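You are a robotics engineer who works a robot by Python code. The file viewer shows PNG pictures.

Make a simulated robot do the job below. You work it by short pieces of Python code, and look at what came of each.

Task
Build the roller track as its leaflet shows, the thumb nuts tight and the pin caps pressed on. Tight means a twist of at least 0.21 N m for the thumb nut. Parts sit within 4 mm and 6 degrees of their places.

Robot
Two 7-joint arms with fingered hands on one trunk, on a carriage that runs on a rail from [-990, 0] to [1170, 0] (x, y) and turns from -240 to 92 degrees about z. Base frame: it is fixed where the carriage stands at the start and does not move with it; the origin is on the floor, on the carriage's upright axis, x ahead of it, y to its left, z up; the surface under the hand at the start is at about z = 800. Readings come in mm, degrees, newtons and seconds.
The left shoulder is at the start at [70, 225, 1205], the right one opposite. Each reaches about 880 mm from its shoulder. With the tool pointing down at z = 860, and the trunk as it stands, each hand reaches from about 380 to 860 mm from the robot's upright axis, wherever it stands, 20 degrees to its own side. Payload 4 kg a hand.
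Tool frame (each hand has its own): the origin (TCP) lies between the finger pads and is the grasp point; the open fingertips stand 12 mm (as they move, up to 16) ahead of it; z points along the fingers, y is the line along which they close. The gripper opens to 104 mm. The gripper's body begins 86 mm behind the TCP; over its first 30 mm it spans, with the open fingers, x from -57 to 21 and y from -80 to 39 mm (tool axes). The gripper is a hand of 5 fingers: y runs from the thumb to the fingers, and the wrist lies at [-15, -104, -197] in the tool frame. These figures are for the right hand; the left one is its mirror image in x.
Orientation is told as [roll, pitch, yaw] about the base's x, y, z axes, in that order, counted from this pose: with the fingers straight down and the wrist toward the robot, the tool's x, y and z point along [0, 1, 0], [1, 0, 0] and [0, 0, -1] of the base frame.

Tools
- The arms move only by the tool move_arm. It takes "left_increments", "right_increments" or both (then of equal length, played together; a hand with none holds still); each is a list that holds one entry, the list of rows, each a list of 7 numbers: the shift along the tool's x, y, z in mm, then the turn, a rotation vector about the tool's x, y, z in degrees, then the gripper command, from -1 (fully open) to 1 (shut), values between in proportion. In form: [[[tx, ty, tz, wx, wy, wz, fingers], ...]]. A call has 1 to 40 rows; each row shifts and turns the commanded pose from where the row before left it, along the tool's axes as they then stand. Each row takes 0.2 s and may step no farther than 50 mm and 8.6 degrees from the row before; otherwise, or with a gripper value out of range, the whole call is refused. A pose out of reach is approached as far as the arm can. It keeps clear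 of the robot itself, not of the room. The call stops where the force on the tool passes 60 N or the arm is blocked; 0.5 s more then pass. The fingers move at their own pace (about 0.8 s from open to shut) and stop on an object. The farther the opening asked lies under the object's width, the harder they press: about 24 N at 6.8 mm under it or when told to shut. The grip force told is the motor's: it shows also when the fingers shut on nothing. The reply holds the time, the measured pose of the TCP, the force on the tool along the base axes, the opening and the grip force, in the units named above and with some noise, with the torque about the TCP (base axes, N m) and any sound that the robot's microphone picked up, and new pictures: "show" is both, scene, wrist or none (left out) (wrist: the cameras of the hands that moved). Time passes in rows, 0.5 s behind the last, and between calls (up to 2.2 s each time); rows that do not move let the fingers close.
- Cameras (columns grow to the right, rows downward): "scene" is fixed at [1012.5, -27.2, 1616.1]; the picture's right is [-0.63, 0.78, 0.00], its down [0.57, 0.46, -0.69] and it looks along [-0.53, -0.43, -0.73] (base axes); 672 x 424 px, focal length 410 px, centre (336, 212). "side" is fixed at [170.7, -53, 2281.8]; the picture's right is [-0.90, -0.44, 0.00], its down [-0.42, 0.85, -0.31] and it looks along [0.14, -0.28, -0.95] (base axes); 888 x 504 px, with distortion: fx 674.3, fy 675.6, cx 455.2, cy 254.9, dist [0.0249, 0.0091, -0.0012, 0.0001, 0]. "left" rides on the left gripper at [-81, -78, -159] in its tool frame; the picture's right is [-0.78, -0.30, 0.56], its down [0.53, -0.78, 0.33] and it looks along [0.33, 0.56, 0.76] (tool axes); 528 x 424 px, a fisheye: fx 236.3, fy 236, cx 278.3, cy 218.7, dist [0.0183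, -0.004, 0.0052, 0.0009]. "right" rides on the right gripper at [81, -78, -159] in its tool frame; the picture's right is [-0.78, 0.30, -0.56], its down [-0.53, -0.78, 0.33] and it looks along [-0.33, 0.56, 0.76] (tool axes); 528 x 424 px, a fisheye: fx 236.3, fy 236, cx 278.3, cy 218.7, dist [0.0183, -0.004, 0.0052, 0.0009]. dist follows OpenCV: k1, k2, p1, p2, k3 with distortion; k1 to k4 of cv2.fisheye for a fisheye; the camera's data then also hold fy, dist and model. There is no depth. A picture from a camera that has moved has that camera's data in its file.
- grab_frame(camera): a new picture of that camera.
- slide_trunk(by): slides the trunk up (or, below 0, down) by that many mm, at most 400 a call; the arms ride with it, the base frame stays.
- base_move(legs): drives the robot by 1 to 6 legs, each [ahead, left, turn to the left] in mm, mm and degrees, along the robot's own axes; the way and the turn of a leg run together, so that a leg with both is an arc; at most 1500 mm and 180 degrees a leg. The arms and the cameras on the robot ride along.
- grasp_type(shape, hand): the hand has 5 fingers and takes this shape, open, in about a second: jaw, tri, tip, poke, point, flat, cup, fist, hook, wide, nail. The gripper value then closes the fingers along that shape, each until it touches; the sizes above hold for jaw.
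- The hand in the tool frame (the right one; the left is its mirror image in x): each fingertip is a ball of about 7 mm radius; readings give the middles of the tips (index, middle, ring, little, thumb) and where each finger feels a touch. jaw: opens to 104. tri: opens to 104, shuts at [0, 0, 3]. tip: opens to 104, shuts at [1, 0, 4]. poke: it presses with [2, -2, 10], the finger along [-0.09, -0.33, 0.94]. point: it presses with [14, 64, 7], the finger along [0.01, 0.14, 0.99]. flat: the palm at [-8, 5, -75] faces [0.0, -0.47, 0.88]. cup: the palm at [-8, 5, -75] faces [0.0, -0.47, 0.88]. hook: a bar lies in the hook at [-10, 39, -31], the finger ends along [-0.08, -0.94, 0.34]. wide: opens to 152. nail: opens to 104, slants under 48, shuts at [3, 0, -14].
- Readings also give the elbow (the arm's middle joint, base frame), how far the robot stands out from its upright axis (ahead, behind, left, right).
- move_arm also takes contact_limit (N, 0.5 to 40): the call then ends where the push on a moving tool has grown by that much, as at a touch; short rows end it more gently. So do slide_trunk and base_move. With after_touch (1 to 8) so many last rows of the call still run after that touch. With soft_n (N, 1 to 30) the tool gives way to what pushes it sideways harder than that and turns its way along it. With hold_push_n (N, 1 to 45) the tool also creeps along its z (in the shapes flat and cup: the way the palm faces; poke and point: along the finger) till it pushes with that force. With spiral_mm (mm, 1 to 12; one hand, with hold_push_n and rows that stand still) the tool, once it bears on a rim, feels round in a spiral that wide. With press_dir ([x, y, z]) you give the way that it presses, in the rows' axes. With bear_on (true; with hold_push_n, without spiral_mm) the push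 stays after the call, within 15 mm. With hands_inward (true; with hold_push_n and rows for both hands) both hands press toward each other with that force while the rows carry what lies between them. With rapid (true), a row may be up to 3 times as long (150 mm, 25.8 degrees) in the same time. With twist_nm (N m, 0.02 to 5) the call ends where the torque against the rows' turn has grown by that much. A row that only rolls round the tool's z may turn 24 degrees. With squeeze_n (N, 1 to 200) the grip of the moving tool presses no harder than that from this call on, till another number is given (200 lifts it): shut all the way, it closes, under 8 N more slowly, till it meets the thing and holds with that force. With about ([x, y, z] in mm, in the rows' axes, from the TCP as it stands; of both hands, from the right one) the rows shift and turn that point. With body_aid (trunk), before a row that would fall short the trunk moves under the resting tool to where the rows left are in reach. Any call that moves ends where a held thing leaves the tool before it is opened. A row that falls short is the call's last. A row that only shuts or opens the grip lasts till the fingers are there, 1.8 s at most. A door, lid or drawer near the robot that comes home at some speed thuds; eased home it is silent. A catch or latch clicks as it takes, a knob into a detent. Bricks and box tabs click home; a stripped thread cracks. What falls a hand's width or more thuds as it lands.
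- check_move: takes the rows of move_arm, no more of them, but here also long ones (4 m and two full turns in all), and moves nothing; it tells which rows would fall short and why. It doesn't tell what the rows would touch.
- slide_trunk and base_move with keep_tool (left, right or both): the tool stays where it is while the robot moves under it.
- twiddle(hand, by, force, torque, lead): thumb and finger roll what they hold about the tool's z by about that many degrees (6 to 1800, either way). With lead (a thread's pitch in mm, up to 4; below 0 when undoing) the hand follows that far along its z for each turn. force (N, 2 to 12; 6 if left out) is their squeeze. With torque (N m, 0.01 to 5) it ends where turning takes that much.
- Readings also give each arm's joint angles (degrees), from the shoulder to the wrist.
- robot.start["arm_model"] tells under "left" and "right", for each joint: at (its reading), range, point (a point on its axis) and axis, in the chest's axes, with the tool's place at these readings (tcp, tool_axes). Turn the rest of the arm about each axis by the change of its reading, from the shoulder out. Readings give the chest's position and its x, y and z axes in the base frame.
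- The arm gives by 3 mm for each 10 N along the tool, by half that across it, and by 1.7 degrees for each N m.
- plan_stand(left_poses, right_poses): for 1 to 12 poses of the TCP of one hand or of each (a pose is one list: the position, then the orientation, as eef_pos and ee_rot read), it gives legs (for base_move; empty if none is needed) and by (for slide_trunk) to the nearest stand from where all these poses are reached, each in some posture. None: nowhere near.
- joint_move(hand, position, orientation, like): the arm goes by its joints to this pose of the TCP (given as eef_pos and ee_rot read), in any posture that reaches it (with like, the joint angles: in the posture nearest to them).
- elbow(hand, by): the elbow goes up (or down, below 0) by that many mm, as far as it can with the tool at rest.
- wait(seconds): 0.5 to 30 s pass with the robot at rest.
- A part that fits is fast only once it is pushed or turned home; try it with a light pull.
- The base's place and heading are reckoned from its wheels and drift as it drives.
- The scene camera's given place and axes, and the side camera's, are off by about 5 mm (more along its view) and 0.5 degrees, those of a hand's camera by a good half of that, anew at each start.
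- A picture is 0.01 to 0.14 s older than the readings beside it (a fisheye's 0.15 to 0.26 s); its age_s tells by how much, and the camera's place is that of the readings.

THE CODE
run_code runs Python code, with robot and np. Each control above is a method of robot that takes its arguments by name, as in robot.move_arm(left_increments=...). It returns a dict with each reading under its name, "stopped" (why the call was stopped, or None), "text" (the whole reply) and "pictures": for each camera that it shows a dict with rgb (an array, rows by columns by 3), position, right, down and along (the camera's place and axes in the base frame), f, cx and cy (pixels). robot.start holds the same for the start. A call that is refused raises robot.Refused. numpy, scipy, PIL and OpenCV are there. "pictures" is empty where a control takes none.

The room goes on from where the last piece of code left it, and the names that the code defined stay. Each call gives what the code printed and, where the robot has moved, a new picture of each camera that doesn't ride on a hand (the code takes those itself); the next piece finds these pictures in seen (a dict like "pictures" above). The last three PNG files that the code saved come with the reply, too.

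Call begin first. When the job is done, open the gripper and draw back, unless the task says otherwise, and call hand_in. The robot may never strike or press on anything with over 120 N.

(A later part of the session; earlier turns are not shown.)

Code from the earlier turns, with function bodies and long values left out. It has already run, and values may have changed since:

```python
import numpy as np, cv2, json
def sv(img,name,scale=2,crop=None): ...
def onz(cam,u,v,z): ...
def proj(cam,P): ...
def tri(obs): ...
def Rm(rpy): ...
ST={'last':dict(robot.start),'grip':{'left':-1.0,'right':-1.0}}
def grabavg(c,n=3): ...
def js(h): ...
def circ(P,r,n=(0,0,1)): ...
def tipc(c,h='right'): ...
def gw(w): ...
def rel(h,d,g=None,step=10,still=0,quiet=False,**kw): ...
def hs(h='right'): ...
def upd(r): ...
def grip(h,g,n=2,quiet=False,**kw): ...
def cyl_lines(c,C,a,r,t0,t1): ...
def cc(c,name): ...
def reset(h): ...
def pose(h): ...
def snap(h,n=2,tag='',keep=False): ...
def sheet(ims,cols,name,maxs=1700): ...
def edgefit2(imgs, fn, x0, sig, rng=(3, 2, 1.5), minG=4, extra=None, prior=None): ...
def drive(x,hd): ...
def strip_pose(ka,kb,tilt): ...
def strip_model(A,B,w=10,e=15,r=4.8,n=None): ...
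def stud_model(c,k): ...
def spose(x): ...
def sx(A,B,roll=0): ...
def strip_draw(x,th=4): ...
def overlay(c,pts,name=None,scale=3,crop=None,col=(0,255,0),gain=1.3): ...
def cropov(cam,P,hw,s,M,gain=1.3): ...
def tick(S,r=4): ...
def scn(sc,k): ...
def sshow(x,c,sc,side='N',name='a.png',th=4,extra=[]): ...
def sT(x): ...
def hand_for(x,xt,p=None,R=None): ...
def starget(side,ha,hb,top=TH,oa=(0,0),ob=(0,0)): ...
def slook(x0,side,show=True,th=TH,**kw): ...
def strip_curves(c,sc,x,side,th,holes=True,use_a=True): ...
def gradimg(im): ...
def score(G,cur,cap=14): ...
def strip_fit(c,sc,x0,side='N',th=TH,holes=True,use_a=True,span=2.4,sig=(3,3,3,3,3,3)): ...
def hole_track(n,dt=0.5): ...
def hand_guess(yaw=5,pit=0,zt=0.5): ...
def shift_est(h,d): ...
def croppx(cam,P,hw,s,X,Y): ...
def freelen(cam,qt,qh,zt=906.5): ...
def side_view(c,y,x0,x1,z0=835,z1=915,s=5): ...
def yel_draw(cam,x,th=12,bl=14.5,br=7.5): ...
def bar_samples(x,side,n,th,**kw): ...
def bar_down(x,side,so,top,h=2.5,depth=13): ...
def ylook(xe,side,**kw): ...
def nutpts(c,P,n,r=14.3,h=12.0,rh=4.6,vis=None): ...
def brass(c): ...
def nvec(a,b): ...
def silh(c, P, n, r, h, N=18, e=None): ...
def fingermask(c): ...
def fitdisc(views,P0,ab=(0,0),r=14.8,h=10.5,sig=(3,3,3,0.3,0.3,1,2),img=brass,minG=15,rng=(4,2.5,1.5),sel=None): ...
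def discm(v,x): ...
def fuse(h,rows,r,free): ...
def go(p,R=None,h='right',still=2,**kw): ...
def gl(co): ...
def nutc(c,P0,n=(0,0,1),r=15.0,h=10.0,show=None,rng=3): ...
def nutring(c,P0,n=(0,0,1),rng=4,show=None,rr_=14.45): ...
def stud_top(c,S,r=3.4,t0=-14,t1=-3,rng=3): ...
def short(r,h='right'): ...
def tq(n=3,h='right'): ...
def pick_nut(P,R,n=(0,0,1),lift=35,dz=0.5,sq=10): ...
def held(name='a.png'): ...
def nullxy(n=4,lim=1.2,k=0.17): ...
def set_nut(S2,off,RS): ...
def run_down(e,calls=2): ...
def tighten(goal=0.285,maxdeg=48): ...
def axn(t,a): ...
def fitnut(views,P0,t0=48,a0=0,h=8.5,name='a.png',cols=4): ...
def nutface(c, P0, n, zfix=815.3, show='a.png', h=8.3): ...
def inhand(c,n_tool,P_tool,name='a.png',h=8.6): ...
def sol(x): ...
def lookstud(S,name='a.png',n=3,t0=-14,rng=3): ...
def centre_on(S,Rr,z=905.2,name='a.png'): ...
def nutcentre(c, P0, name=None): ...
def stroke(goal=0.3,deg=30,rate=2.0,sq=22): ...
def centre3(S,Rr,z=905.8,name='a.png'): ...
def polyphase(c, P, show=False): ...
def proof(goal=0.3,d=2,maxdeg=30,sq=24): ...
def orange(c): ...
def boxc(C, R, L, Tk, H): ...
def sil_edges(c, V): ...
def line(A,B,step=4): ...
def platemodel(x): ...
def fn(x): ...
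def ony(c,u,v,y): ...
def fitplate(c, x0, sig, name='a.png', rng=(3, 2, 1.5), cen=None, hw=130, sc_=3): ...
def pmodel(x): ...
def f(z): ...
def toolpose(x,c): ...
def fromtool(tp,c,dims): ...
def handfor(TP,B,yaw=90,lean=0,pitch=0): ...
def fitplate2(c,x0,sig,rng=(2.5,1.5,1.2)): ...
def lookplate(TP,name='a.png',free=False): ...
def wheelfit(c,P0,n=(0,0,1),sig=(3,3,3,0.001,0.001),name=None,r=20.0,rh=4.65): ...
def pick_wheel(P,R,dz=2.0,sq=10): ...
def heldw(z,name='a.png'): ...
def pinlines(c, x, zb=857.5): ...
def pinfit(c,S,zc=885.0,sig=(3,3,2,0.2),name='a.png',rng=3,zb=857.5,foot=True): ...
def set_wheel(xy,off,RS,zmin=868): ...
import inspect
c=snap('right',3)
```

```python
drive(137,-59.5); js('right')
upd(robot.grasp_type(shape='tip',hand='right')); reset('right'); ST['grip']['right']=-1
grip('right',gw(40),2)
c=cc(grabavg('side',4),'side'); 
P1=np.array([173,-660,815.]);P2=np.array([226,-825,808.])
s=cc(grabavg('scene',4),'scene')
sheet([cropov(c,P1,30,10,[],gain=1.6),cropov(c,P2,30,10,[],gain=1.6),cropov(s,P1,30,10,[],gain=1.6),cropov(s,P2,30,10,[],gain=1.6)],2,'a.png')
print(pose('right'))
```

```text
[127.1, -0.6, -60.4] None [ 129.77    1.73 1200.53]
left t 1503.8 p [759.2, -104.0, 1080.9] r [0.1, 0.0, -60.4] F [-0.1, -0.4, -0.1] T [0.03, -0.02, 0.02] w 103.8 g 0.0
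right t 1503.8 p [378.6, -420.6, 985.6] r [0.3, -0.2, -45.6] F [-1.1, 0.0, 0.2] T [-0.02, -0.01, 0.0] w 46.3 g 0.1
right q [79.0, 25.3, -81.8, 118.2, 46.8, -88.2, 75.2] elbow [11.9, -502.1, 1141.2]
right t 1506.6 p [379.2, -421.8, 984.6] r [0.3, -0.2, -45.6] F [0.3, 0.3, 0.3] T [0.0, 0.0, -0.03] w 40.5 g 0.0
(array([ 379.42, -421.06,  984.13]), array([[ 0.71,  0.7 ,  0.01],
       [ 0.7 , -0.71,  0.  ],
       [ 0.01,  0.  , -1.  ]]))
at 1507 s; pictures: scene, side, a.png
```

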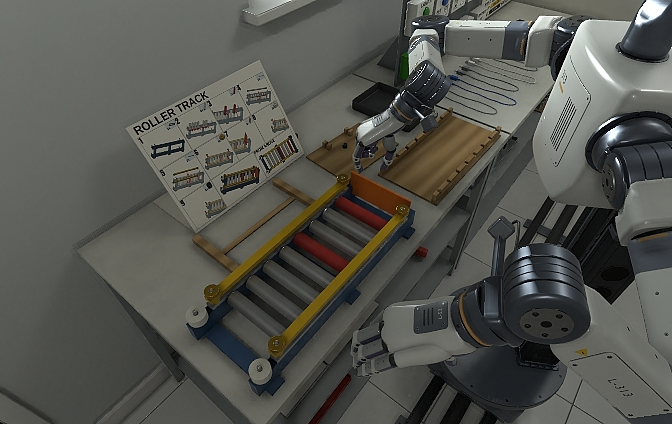

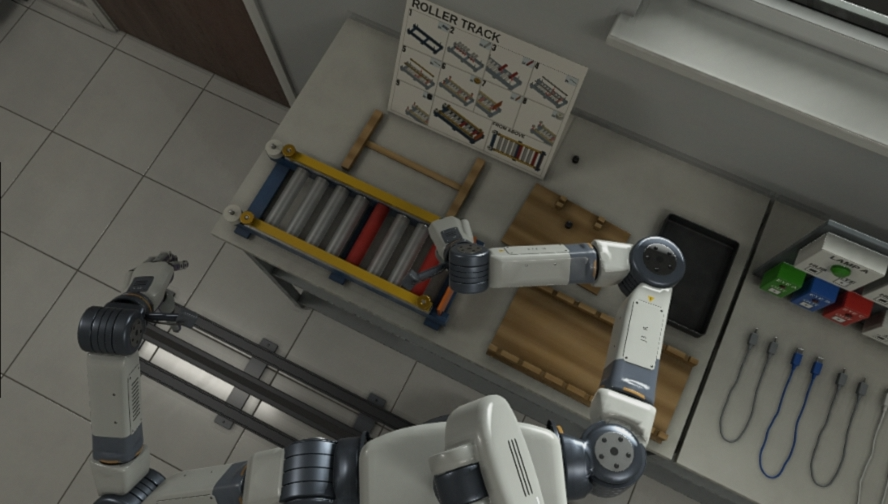

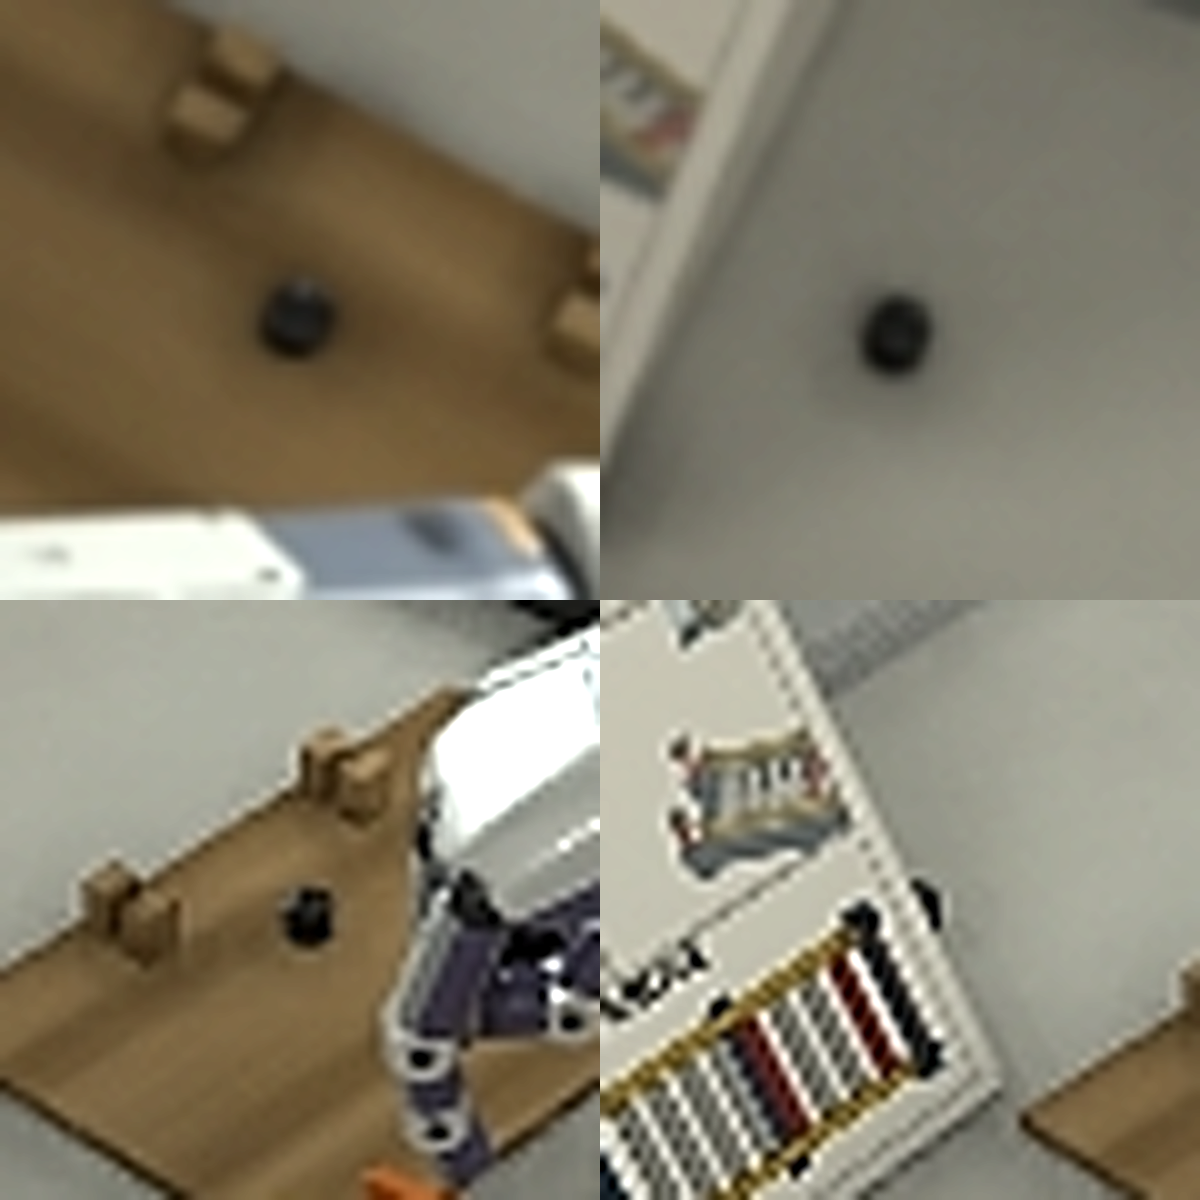

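```python
CP=[]
P1=np.array([172,-658,815.])
go((250,-580,970),Rm((0,0,-45)),step=30)
go((175,-650,880),Rm((0,0,-45)),step=25); upd(robot.wait(seconds=1)); CP.append(snap('right',4))
go((175,-650,870),Rm((0,0,-90)),step=25); upd(robot.wait(seconds=0.5)); CP.append(snap('right',4))
go((175,-650,870),Rm((0,0,0)),step=25); upd(robot.wait(seconds=0.5)); CP.append(snap('right',4)); js('right')
sheet([cropov(c,P1,30,9,[],gain=2.2) for c in CP],3,'a.png'); sv(CP[0]['rgb'],'b.png',2)
```

```text
right q [67.2, 57.3, -78.9, 83.3, 105.0, -51.5, -45.8] elbow [-176.4, -471.0, 1126.5]
at 1517 s; pictures: scene, side, a.png, b.png
```

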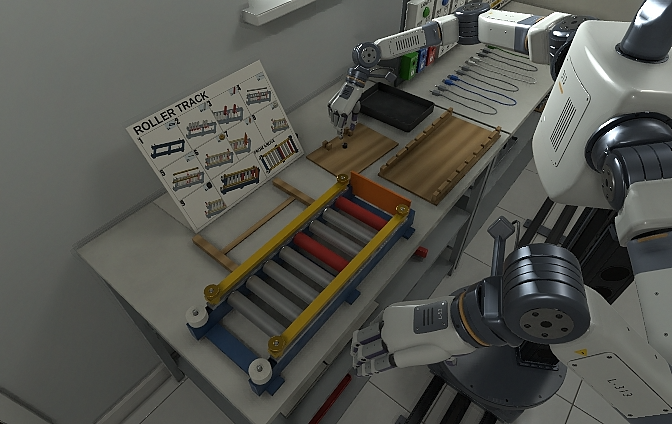

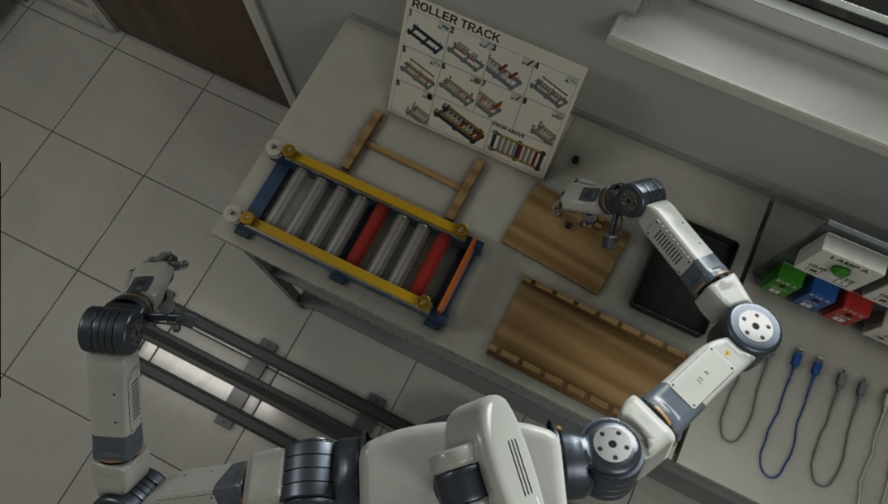

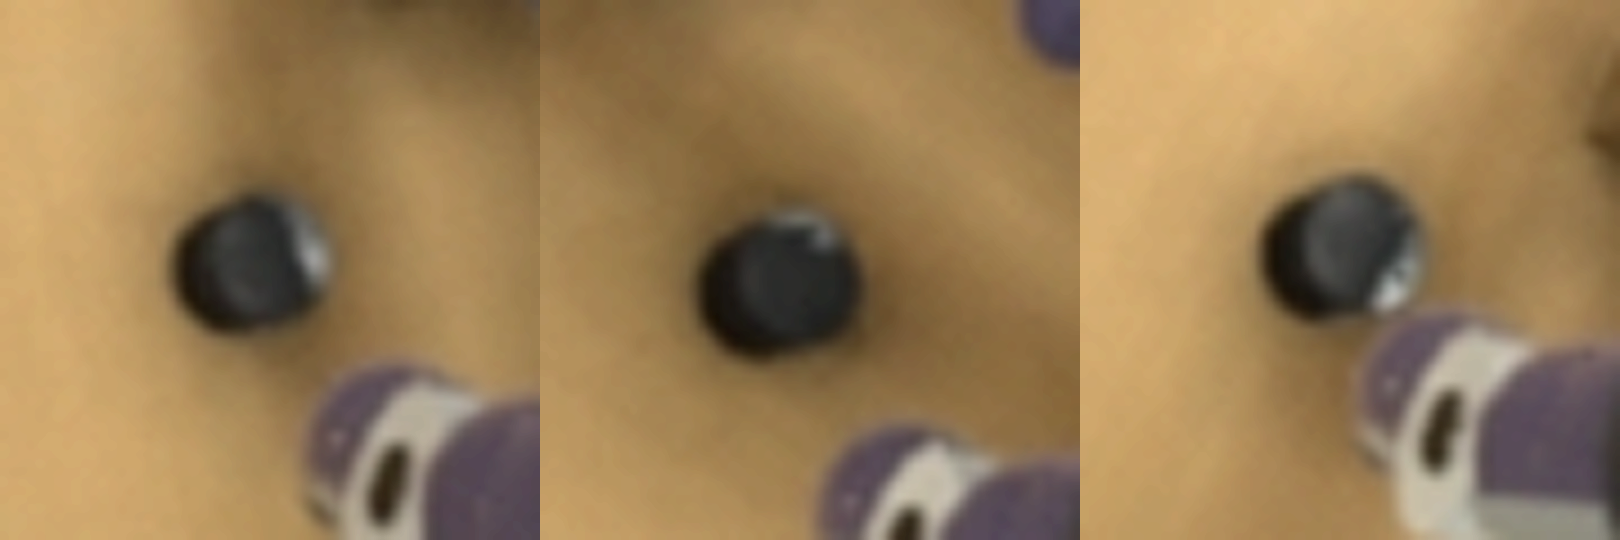

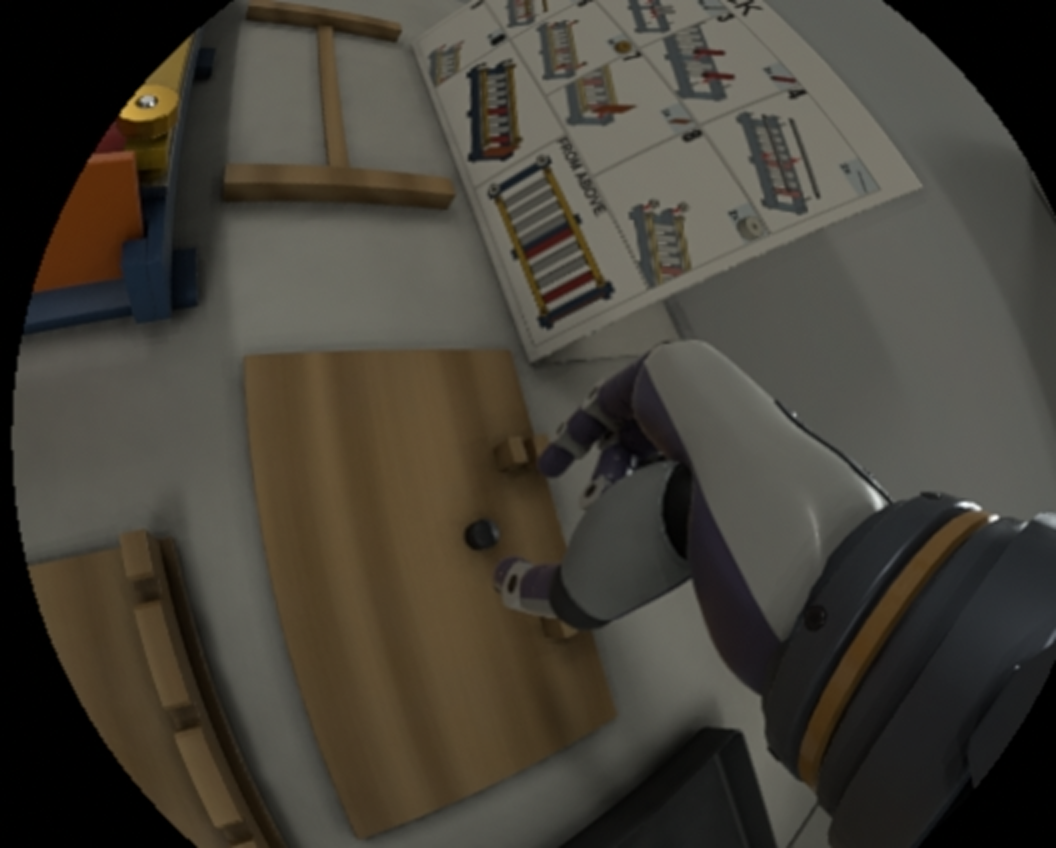

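```python
def capsil(c,P,n,r,h,N=14):
    # P top centre
    n=np.array(n,float); S=silh(c,np.array(P,float),n,r,h,N)
    L=cyl_lines(c,P,n,r,-h+2,-2)[:2]
    return S+[k[::5] for k in L]
up_=np.array([0,0,1.])
# initial from dark blob
def capblob(c,P,hw=14):
    q=proj(c,P).round().astype(int); im=c['rgb'][q[1]-hw:q[1]+hw+1,q[0]-hw:q[0]+hw+1].astype(float)
    m=((im[...,0]-im[...,2])<18)&(im.mean(2)<200)&(im[...,2]-im[...,1]<6)
    from scipy import ndimage as ndi
    L,k=ndi.label(m); l=L[hw,hw] if L[hw,hw] else np.argmax(np.bincount(L.ravel())[1:])+1
    y,x=np.nonzero(L==l); return np.array([x.mean()+q[0]-hw,y.mean()+q[1]-hw]),len(x)
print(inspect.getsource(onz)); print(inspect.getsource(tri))
for c in CP:
    b,n_=capblob(c,P1); print(b,n_,onz(c,b,813))
```

```text
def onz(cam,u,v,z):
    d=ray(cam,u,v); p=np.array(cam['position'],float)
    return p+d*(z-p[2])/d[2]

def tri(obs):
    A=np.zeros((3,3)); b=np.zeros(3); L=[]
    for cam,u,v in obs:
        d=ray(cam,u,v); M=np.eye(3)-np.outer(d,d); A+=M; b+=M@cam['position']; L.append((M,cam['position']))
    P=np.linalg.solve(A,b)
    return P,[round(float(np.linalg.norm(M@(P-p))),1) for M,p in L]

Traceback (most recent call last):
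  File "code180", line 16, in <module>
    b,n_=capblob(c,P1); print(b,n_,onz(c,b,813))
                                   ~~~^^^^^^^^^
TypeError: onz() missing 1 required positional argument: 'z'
at 1517 s; pictures: none, as the robot has not moved
```

```python
Q=[]
for c in CP:
    b,n_=capblob(c,P1); Q.append(onz(c,*b,813)); print(b,n_,Q[-1])
Q=np.array(Q)
def fn(x):
    out=[]
    for i,c in enumerate(CP):
        out+=[(i,proj(c,k)) for k in capsil(c,[x[2+2*i],x[3+2*i],806.3+x[1]],up_,x[0],x[1])]
    return out
x,info=edgefit2([c['rgb'] for c in CP],fn,[8,13,*Q[:,:2].ravel()],[2,4]+[3]*6,rng=(2,1.5,1.2),minG=4); print(x,info)
sheet([cropov(c,[x[2+2*i],x[3+2*i],813],16,17,capsil(c,[x[2+2*i],x[3+2*i],806.3+x[1]],up_,x[0],x[1])+[circ(np.array([x[2+2*i],x[3+2*i],806.3+x[1]]),x[0],up_)],gain=2.5) for i,c in enumerate(CP)]+[cropov(c,[x[2+2*i],x[3+2*i],813],16,17,[],gain=3.5) for i,c in enumerate(CP)],3,'a.png')
```

```text
[241.04 266.9 ] 218 [ 174.43 -657.04  813.  ]
[242.45 262.24] 244 [ 174.49 -656.1   813.  ]
[248.46 276.13] 367 [ 171.52 -661.97  813.  ]
[   7.86   10.97  174.64 -656.83  174.36 -656.23  173.18 -662.37] {'n': [(33, 36), (32, 36), (15, 36)], 'med': 0.08, 'sd': array([0.08, 0.51, 0.09, 0.16, 0.13, 0.15, 0.38, 0.38])}
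at 1517 s; pictures: a.png
```

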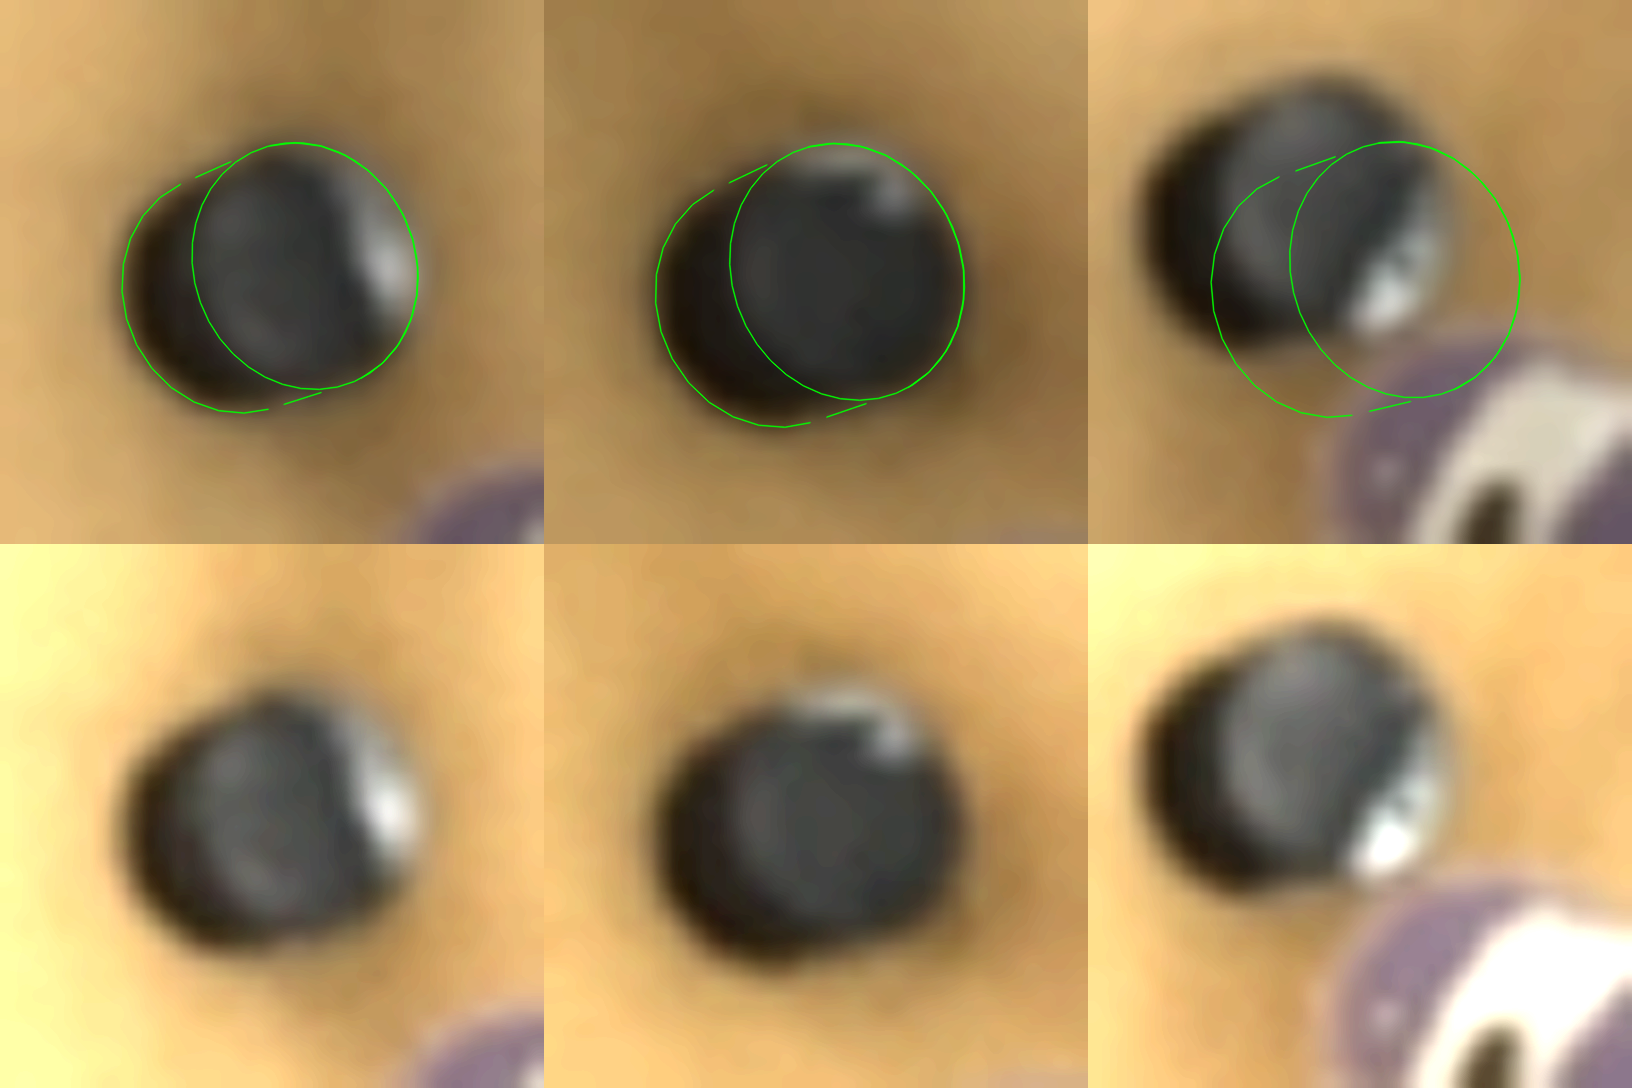

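```python
def capfit(c,P0,n=(0,0,1),h=11.5,r=7.9,sig=(3,3,0.001,0.001,0.001),name=None,rng=4):
    # P0: top centre guess
    P0=np.array(P0,float); n0=np.array(n,float)
    def nn(x): v=n0+[x[3],x[4],0]; return v/np.linalg.norm(v)
    fn=lambda x:[(0,proj(c,k)) for k in capsil(c,x[:3],nn(x),r,h)]
    G=[gradimg(c['rgb'])]
    b=max((score(G,fn([P0[0]+a,P0[1]+b,P0[2],0,0]),25),a,b) for a in np.arange(-rng,rng+.1,0.5) for b in np.arange(-rng,rng+.1,0.5))
    x,info=edgefit2([c['rgb']],fn,[P0[0]+b[1],P0[1]+b[2],P0[2],0,0],sig,rng=(1.5,1.2),minG=4); P=x[:3]
    if name:
        M=capsil(c,P,nn(x),r,h)+[circ(P,r,nn(x))]+tipc(c)
        sheet([cropov(c,P,36,11,[],gain=2.2),cropov(c,P,36,11,M,gain=2.2)],2,name)
    return P,nn(x),info
go((175,-650,890),Rm((0,0,-10)),step=20)
upd(robot.grasp_type(shape='tri',hand='right')); reset('right'); ST['grip']['right']=-1
grip('right',gw(30),3); hs()
RC=Rm((0,0,-10))
go((174.5,-656.5,845),RC,step=15); upd(robot.wait(seconds=1))
c=snap('right',4); P,n,info=capfit(c,[174.5,-656.5,817.8],name='a.png'); p,R=pose('right'); print(P,info,'in tool',R.T@(P-p))
```

```text
right t 1520.9 p [174.9, -651.0, 890.8] r [0.0, 0.2, -10.0] F [0.1, -0.3, 0.0] T [-0.03, 0.0, 0.01] w 29.9 g 0.0
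  tips [[8.5, 22.6, 4.6], [-9.6, 22.7, 3.9], [-24.3, -7.1, -54.6], [-35.2, -8.3, -61.9], [-0.7, -23.4, 3.3]] touch None
[ 175.31 -656.4   817.8 ] {'n': [(34, 36)], 'med': 0.13, 'sd': array([0.09, 0.1 , 0.  , 0.  , 0.  ])} in tool [ 0.15  0.49 28.24]
at 1523 s; pictures: scene, side, a.png
```

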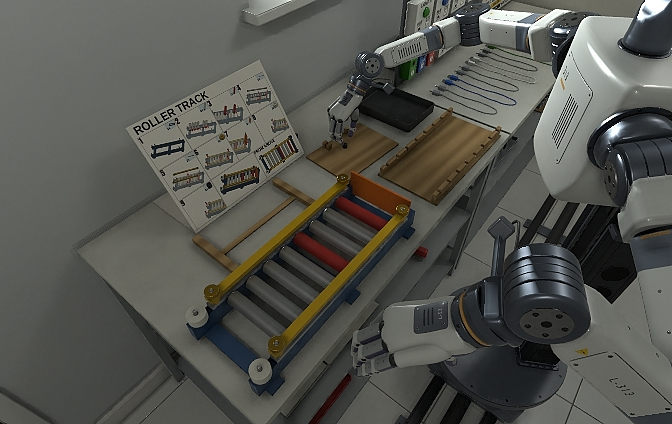

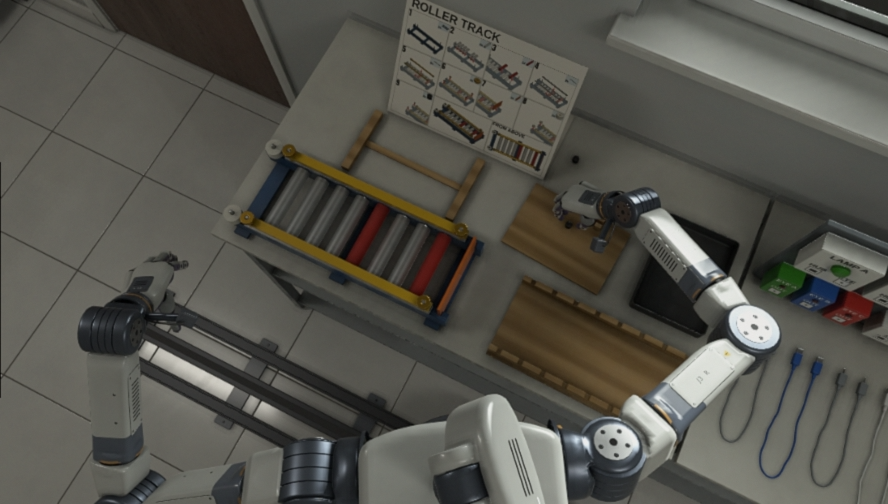

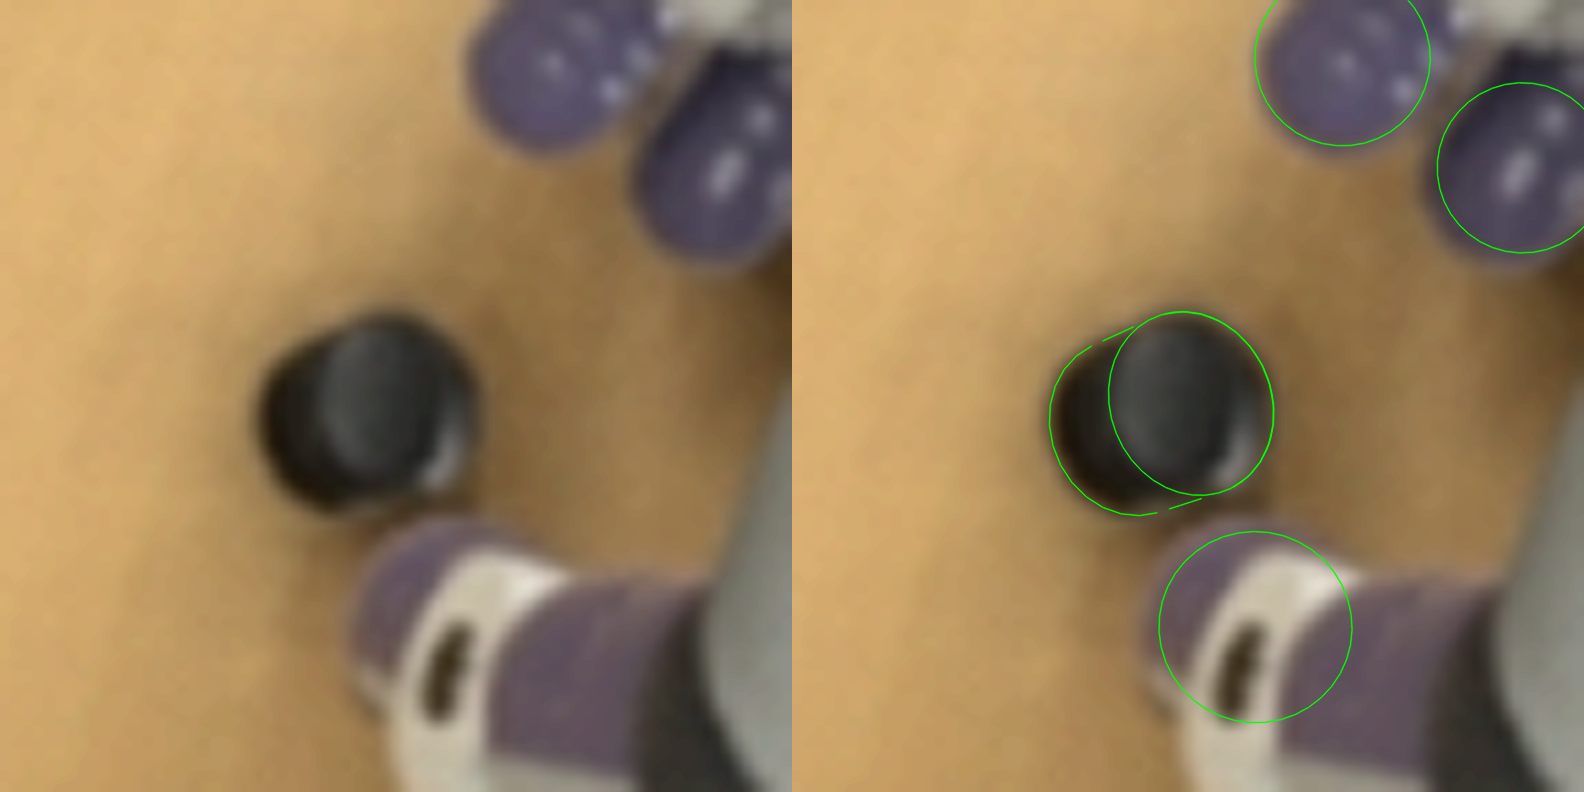

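```python
go((174.8,-656.4,826),RC,step=8)
r=rel('right',(0,0,-11),step=1.5,contact_limit=2.0,quiet=True); print(r.get('stopped')); F,T=tq(1); print(pose('right')[0],F); hs()
c=snap('right',4); P,n,info=capfit(c,[175,-656.4,817.8],name='a.png'); p,R=pose('right'); print(P,info,'in tool',R.T@(P-p))
```

```text
stopped in row 6 (right hand): the force on the tool changed by as much as was asked; the commanded pose now lies on the row's line, as far along as the tool got
[ 173.94 -656.08  820.53] [-0.44  0.05  0.22]
  tips [[8.5, 22.6, 4.6], [-9.6, 22.7, 3.9], [-24.3, -7.1, -54.6], [-35.2, -8.3, -61.9], [-0.7, -23.4, 3.3]] touch None
[ 175.31 -656.73  817.8 ] {'n': [(28, 36)], 'med': 0.11, 'sd': array([0.1 , 0.09, 0.  , 0.  , 0.  ])} in tool [-0.4   1.47  2.72]
at 1527 s; pictures: scene, side, a.png
```

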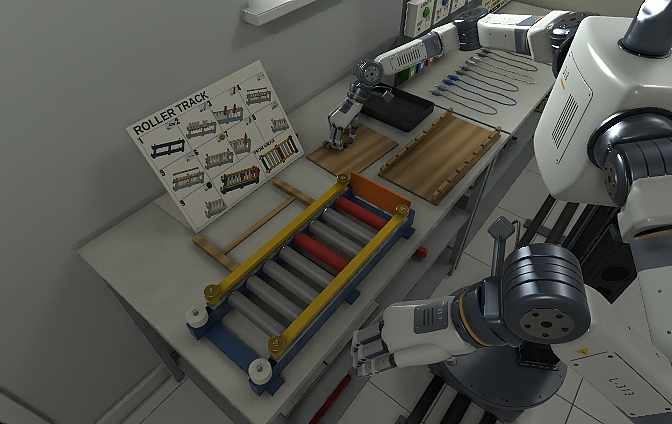

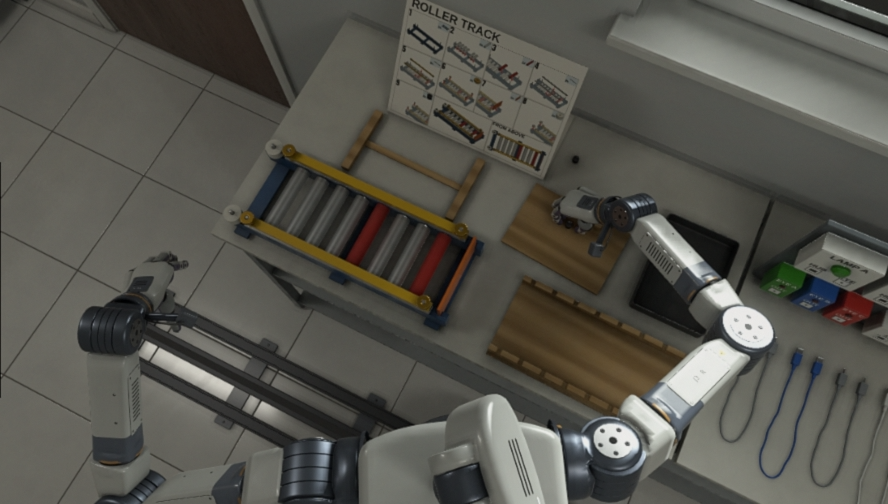

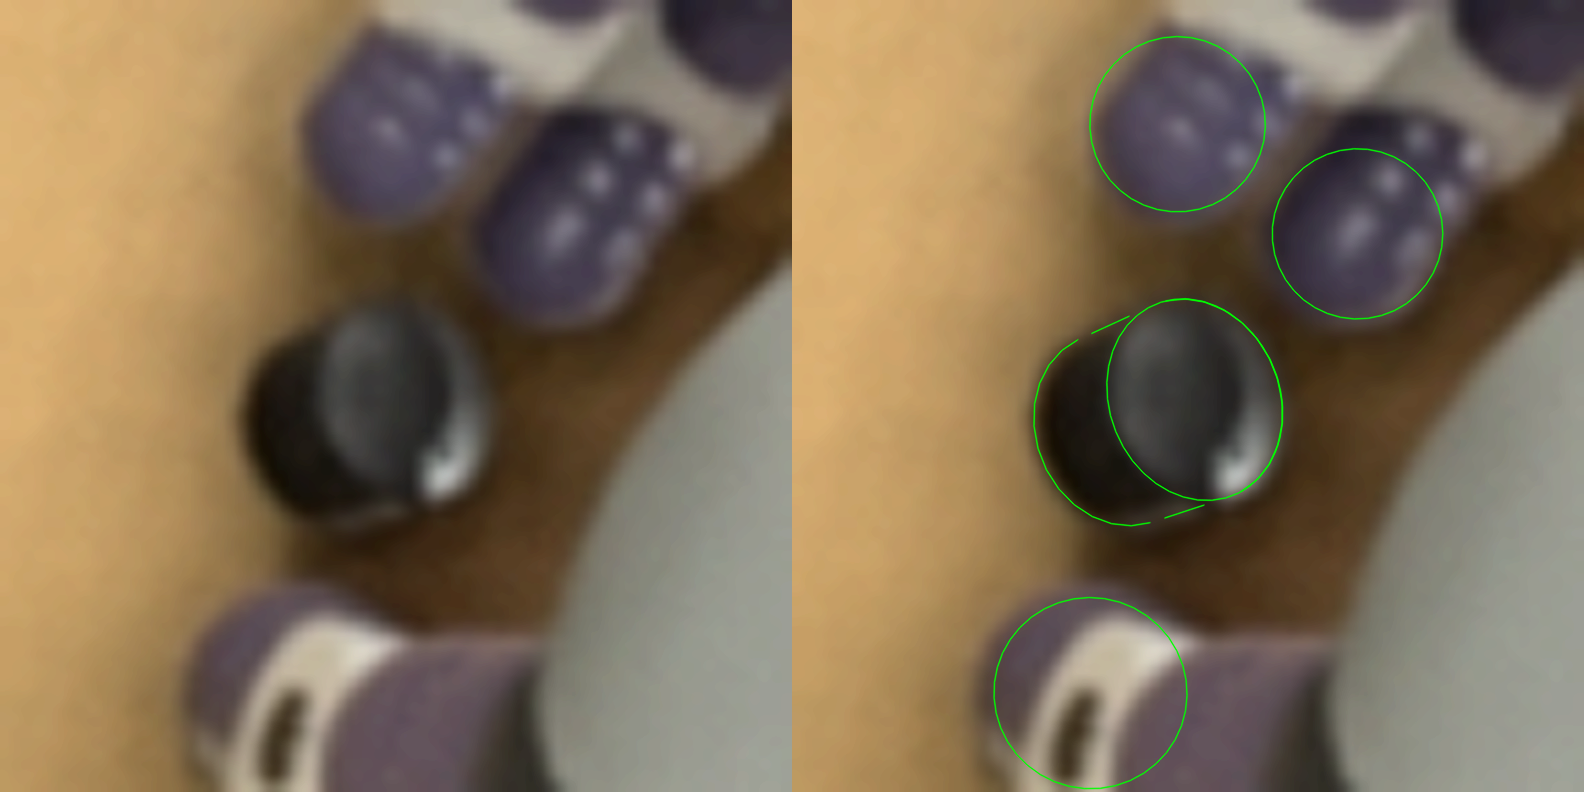

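```python
r=grip('right',1,3,squeeze_n=7); hs(); print(tq(1))
r=rel('right',(0,0,25),step=6,still=2); hs()
def heldc(z=1.5,name='a.png',tilt=0.1):
    c=snap('right',4); p,R=pose('right'); P,n,info=capfit(c,p+R@np.array([0,0,z]),-R[:,2],sig=(3,3,0.3,tilt,tilt),name=name,rng=2); e=R.T@(P-p); eb=R.T@(P-n*11.5-p)
    print('cap top in tool',e,'bottom',eb,'tilt',np.degrees(R.T@n)[:2],info['n'],info['med']); return eb
eb=heldc()
```

```text
right t 1527.8 p [173.9, -657.0, 821.5] r [0.0, 0.2, -10.0] F [-0.1, 0.2, 1.1] T [-0.01, 0.06, -0.03] w 7.1 g 7.5
  tips [[8.6, 12.4, 4.0], [-9.1, 10.7, 4.1], [-25.0, -7.0, -55.4], [-35.2, -8.3, -61.9], [1.0, -13.1, 3.9]] touch [[5.4, 6.6, 3.7], [-5.0, 5.3, 3.7], None, None, [1.4, -9.3, 5.7]]
(array([-0.11,  0.22,  0.72]), array([0.03, 0.03, 0.04]))
right t 1530.0 p [175.0, -656.9, 844.7] r [0.0, 0.1, -10.0] F [-0.3, 0.2, 0.1] T [0.0, 0.03, -0.02] w 6.2 g 6.6
  tips [[8.6, 12.4, 4.0], [-9.1, 8.6, 4.5], [-24.7, -4.7, -64.7], [-37.1, -6.2, -69.8], [-0.2, -12.2, 2.7]] touch [[5.5, 7.9, 4.1], [-4.9, 6.2, 3.4], None, None, [1.3, -5.7, 3.0]]
cap top in tool [0.92 0.64 1.5 ] bottom [ 0.87  0.65 13.  ] tilt [ 0.24 -0.04] [(22, 36)] 0.08
at 1530 s; pictures: scene, side, a.png
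```

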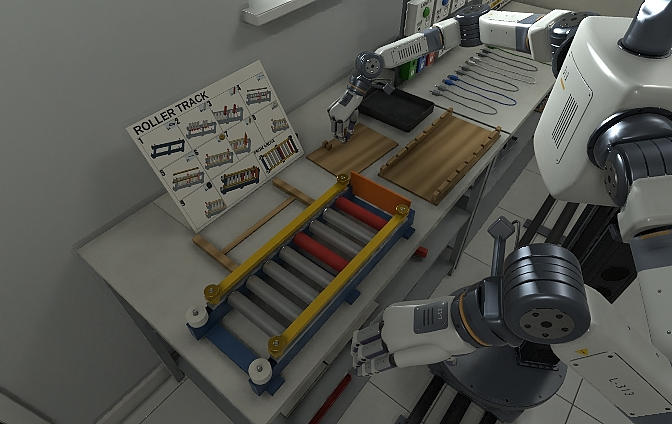

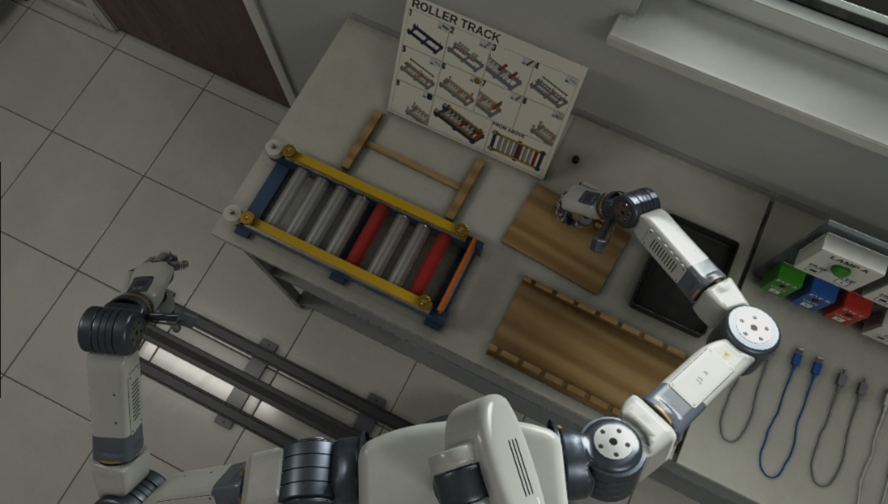

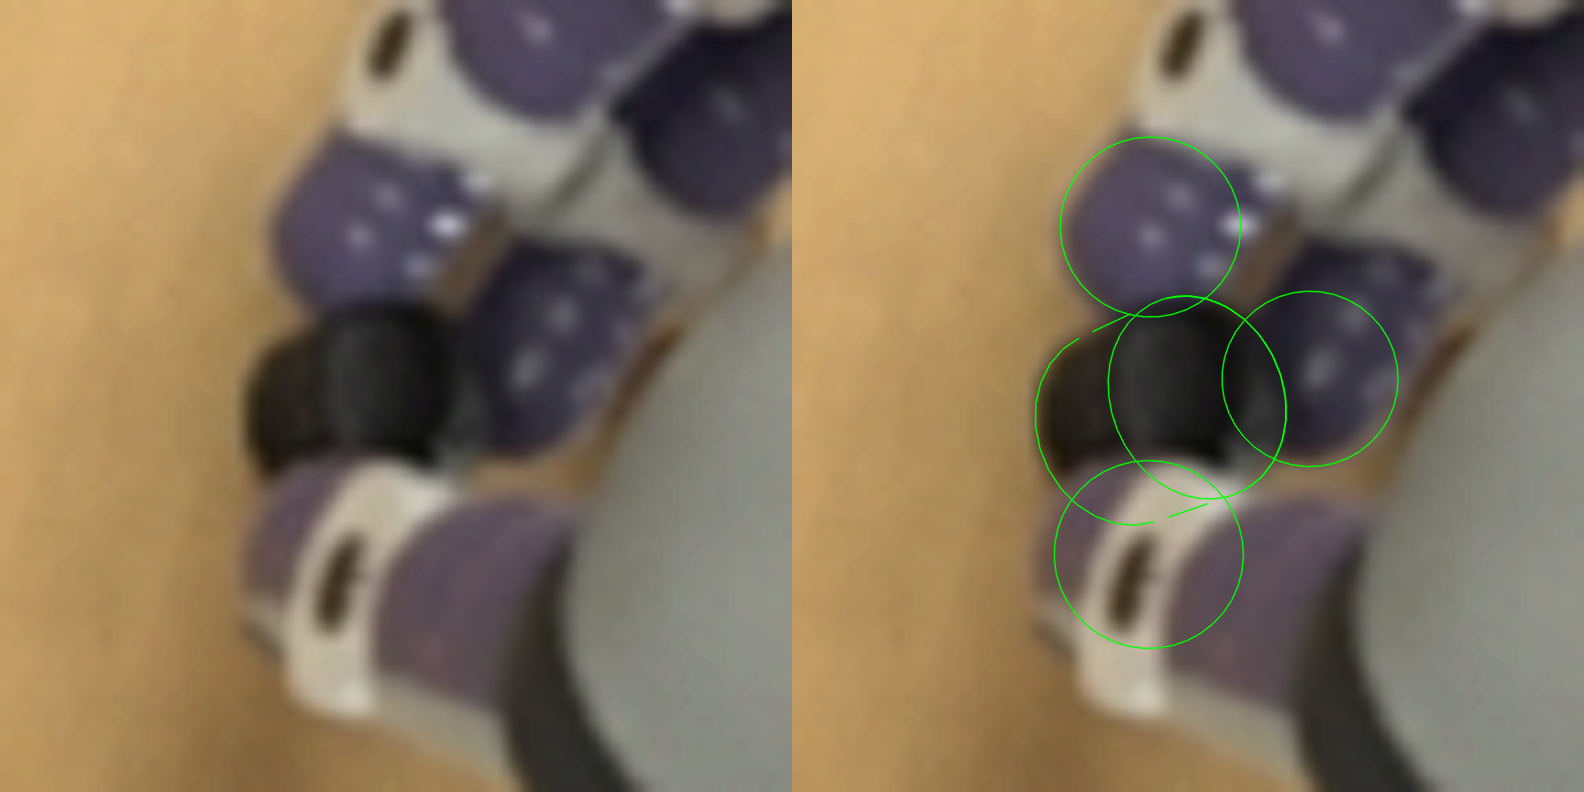

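```python
RS=Rm((0,0,-45))
go((175,-650,920),RC,step=15); go((250,-590,975),RS,step=20); go((410,-500,975),RS,step=25); js('right'); hs()
eb=heldc()
```

```text
right q [78.1, 25.5, -82.2, 102.6, 47.4, -77.0, 63.1] elbow [13.7, -506.9, 1149.6]
  tips [[8.6, 12.4, 4.0], [-9.1, 8.6, 4.5], [-24.7, -4.7, -64.7], [-37.1, -6.2, -69.8], [-0.2, -12.2, 2.7]] touch [[5.3, 8.1, 4.0], [-5.2, 5.9, 3.9], None, None, [1.0, -5.8, 3.6]]
cap top in tool [1.27 1.35 1.52] bottom [ 0.85  0.54 12.98] tilt [2.08 4.  ] [(24, 36)] 0.08
at 1536 s; pictures: scene, side, a.png
```

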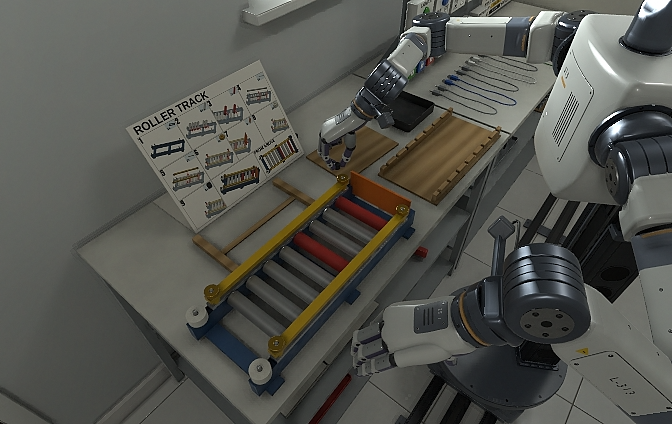

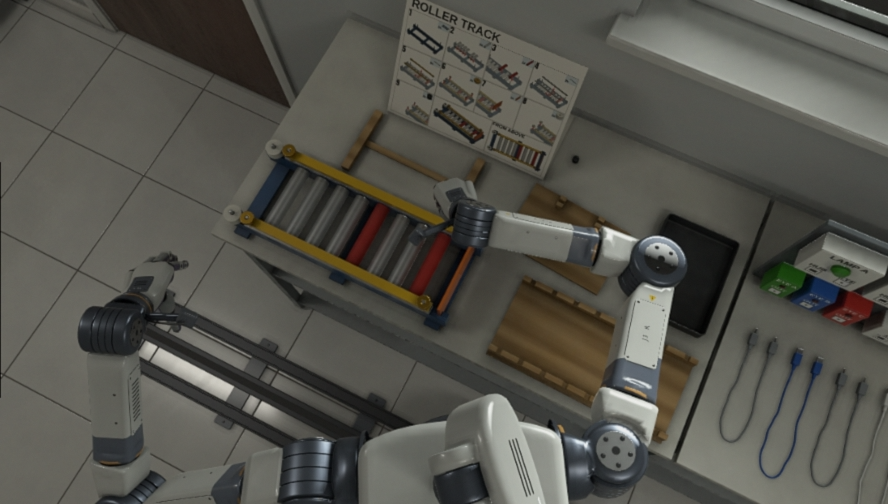

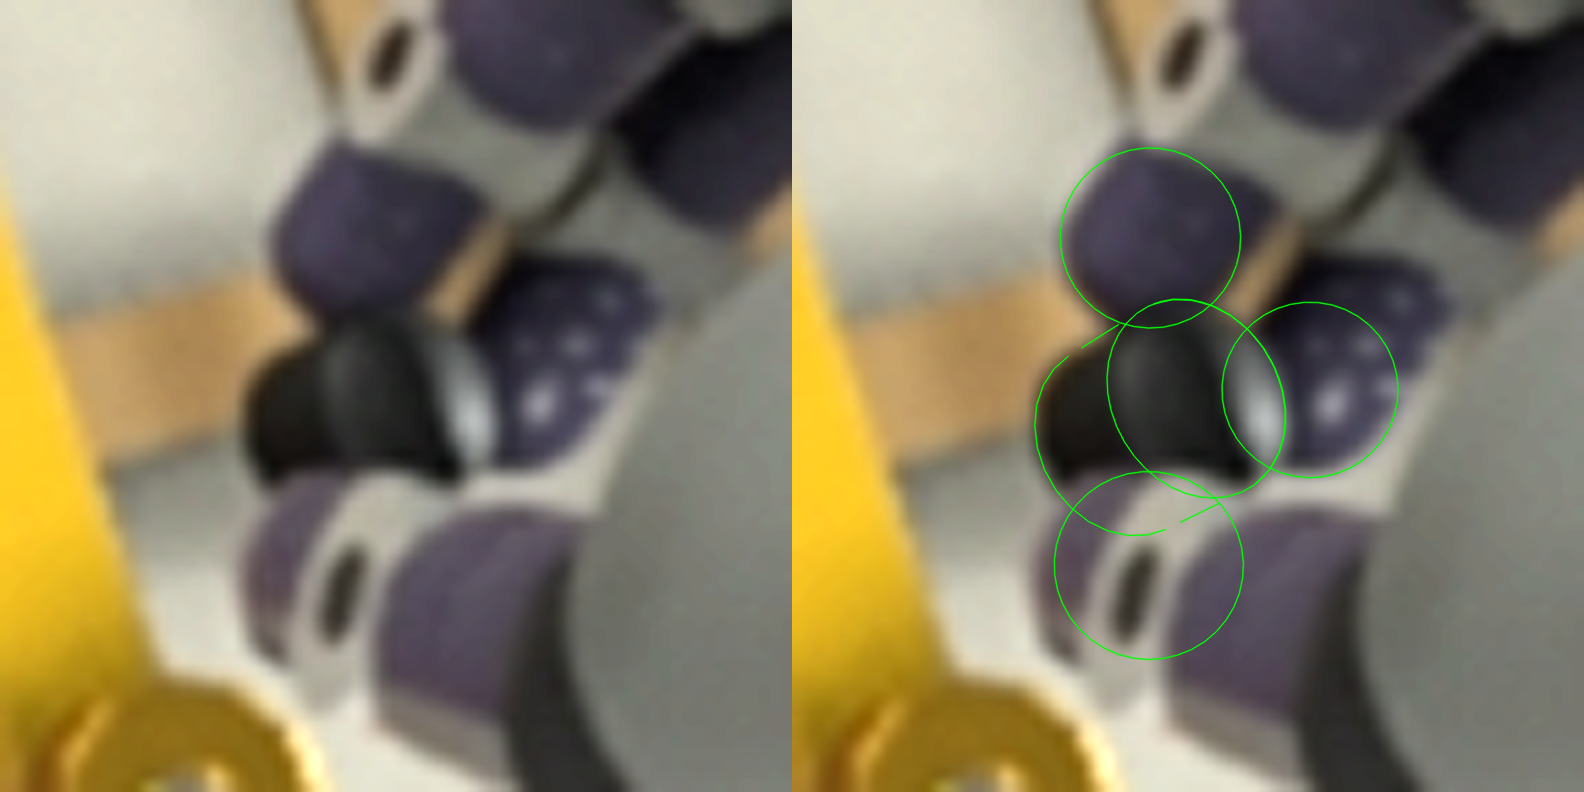

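```python
drive(580,-59.5); hs()
go((856,-505,925),RS,step=12); upd(robot.wait(seconds=0.5))
c=snap('right',4); 
Pw,n,info=wheelfit(c,[856,-505,877],sig=(3,3,3,.001,.001),name='b.png'); print('wheel',Pw,info)
x,im=pinfit(c,(856,-505),zc=884.5,zb=877,foot=False,name='a.png',sig=(3,3,1.5,0.2))
p,R=pose('right'); print(p)
```

```text
[585.3, 0.8, -59.0] None [ 584.67    0.67 1210.53]
left t 1539.0 p [1216.2, -91.5, 1081.2] r [0.1, -0.1, -59.3] F [-0.7, 1.4, 1.5] T [-0.01, -0.03, 0.01] w 103.8 g 0.0
right t 1539.0 p [874.8, -495.0, 974.1] r [0.2, -0.1, -43.8] F [-0.7, -0.5, -1.2] T [-0.02, 0.0, 0.04] w 6.1 g 7.0
  tips [[8.6, 12.4, 4.0], [-9.1, 8.6, 4.5], [-24.7, -4.7, -64.7], [-37.1, -6.2, -69.8], [-0.2, -12.2, 2.7]] touch [[5.8, 7.9, 3.4], [-4.5, 5.7, 2.8], None, None, [1.7, -5.5, 2.9]]
wheel [ 855.22 -504.45  875.64] {'n': [(40, 59)], 'med': 0.33, 'sd': array([0.14, 0.74, 1.47, 0.  , 0.  ])}
pin [ 856.4  -504.37  884.6     4.04] {'n': [(31, 32)], 'med': 0.05, 'sd': array([0.06, 0.82, 1.44, 0.06])}
[ 857.18 -503.98  925.12]
at 1541 s; pictures: scene, side, b.png, a.png
```

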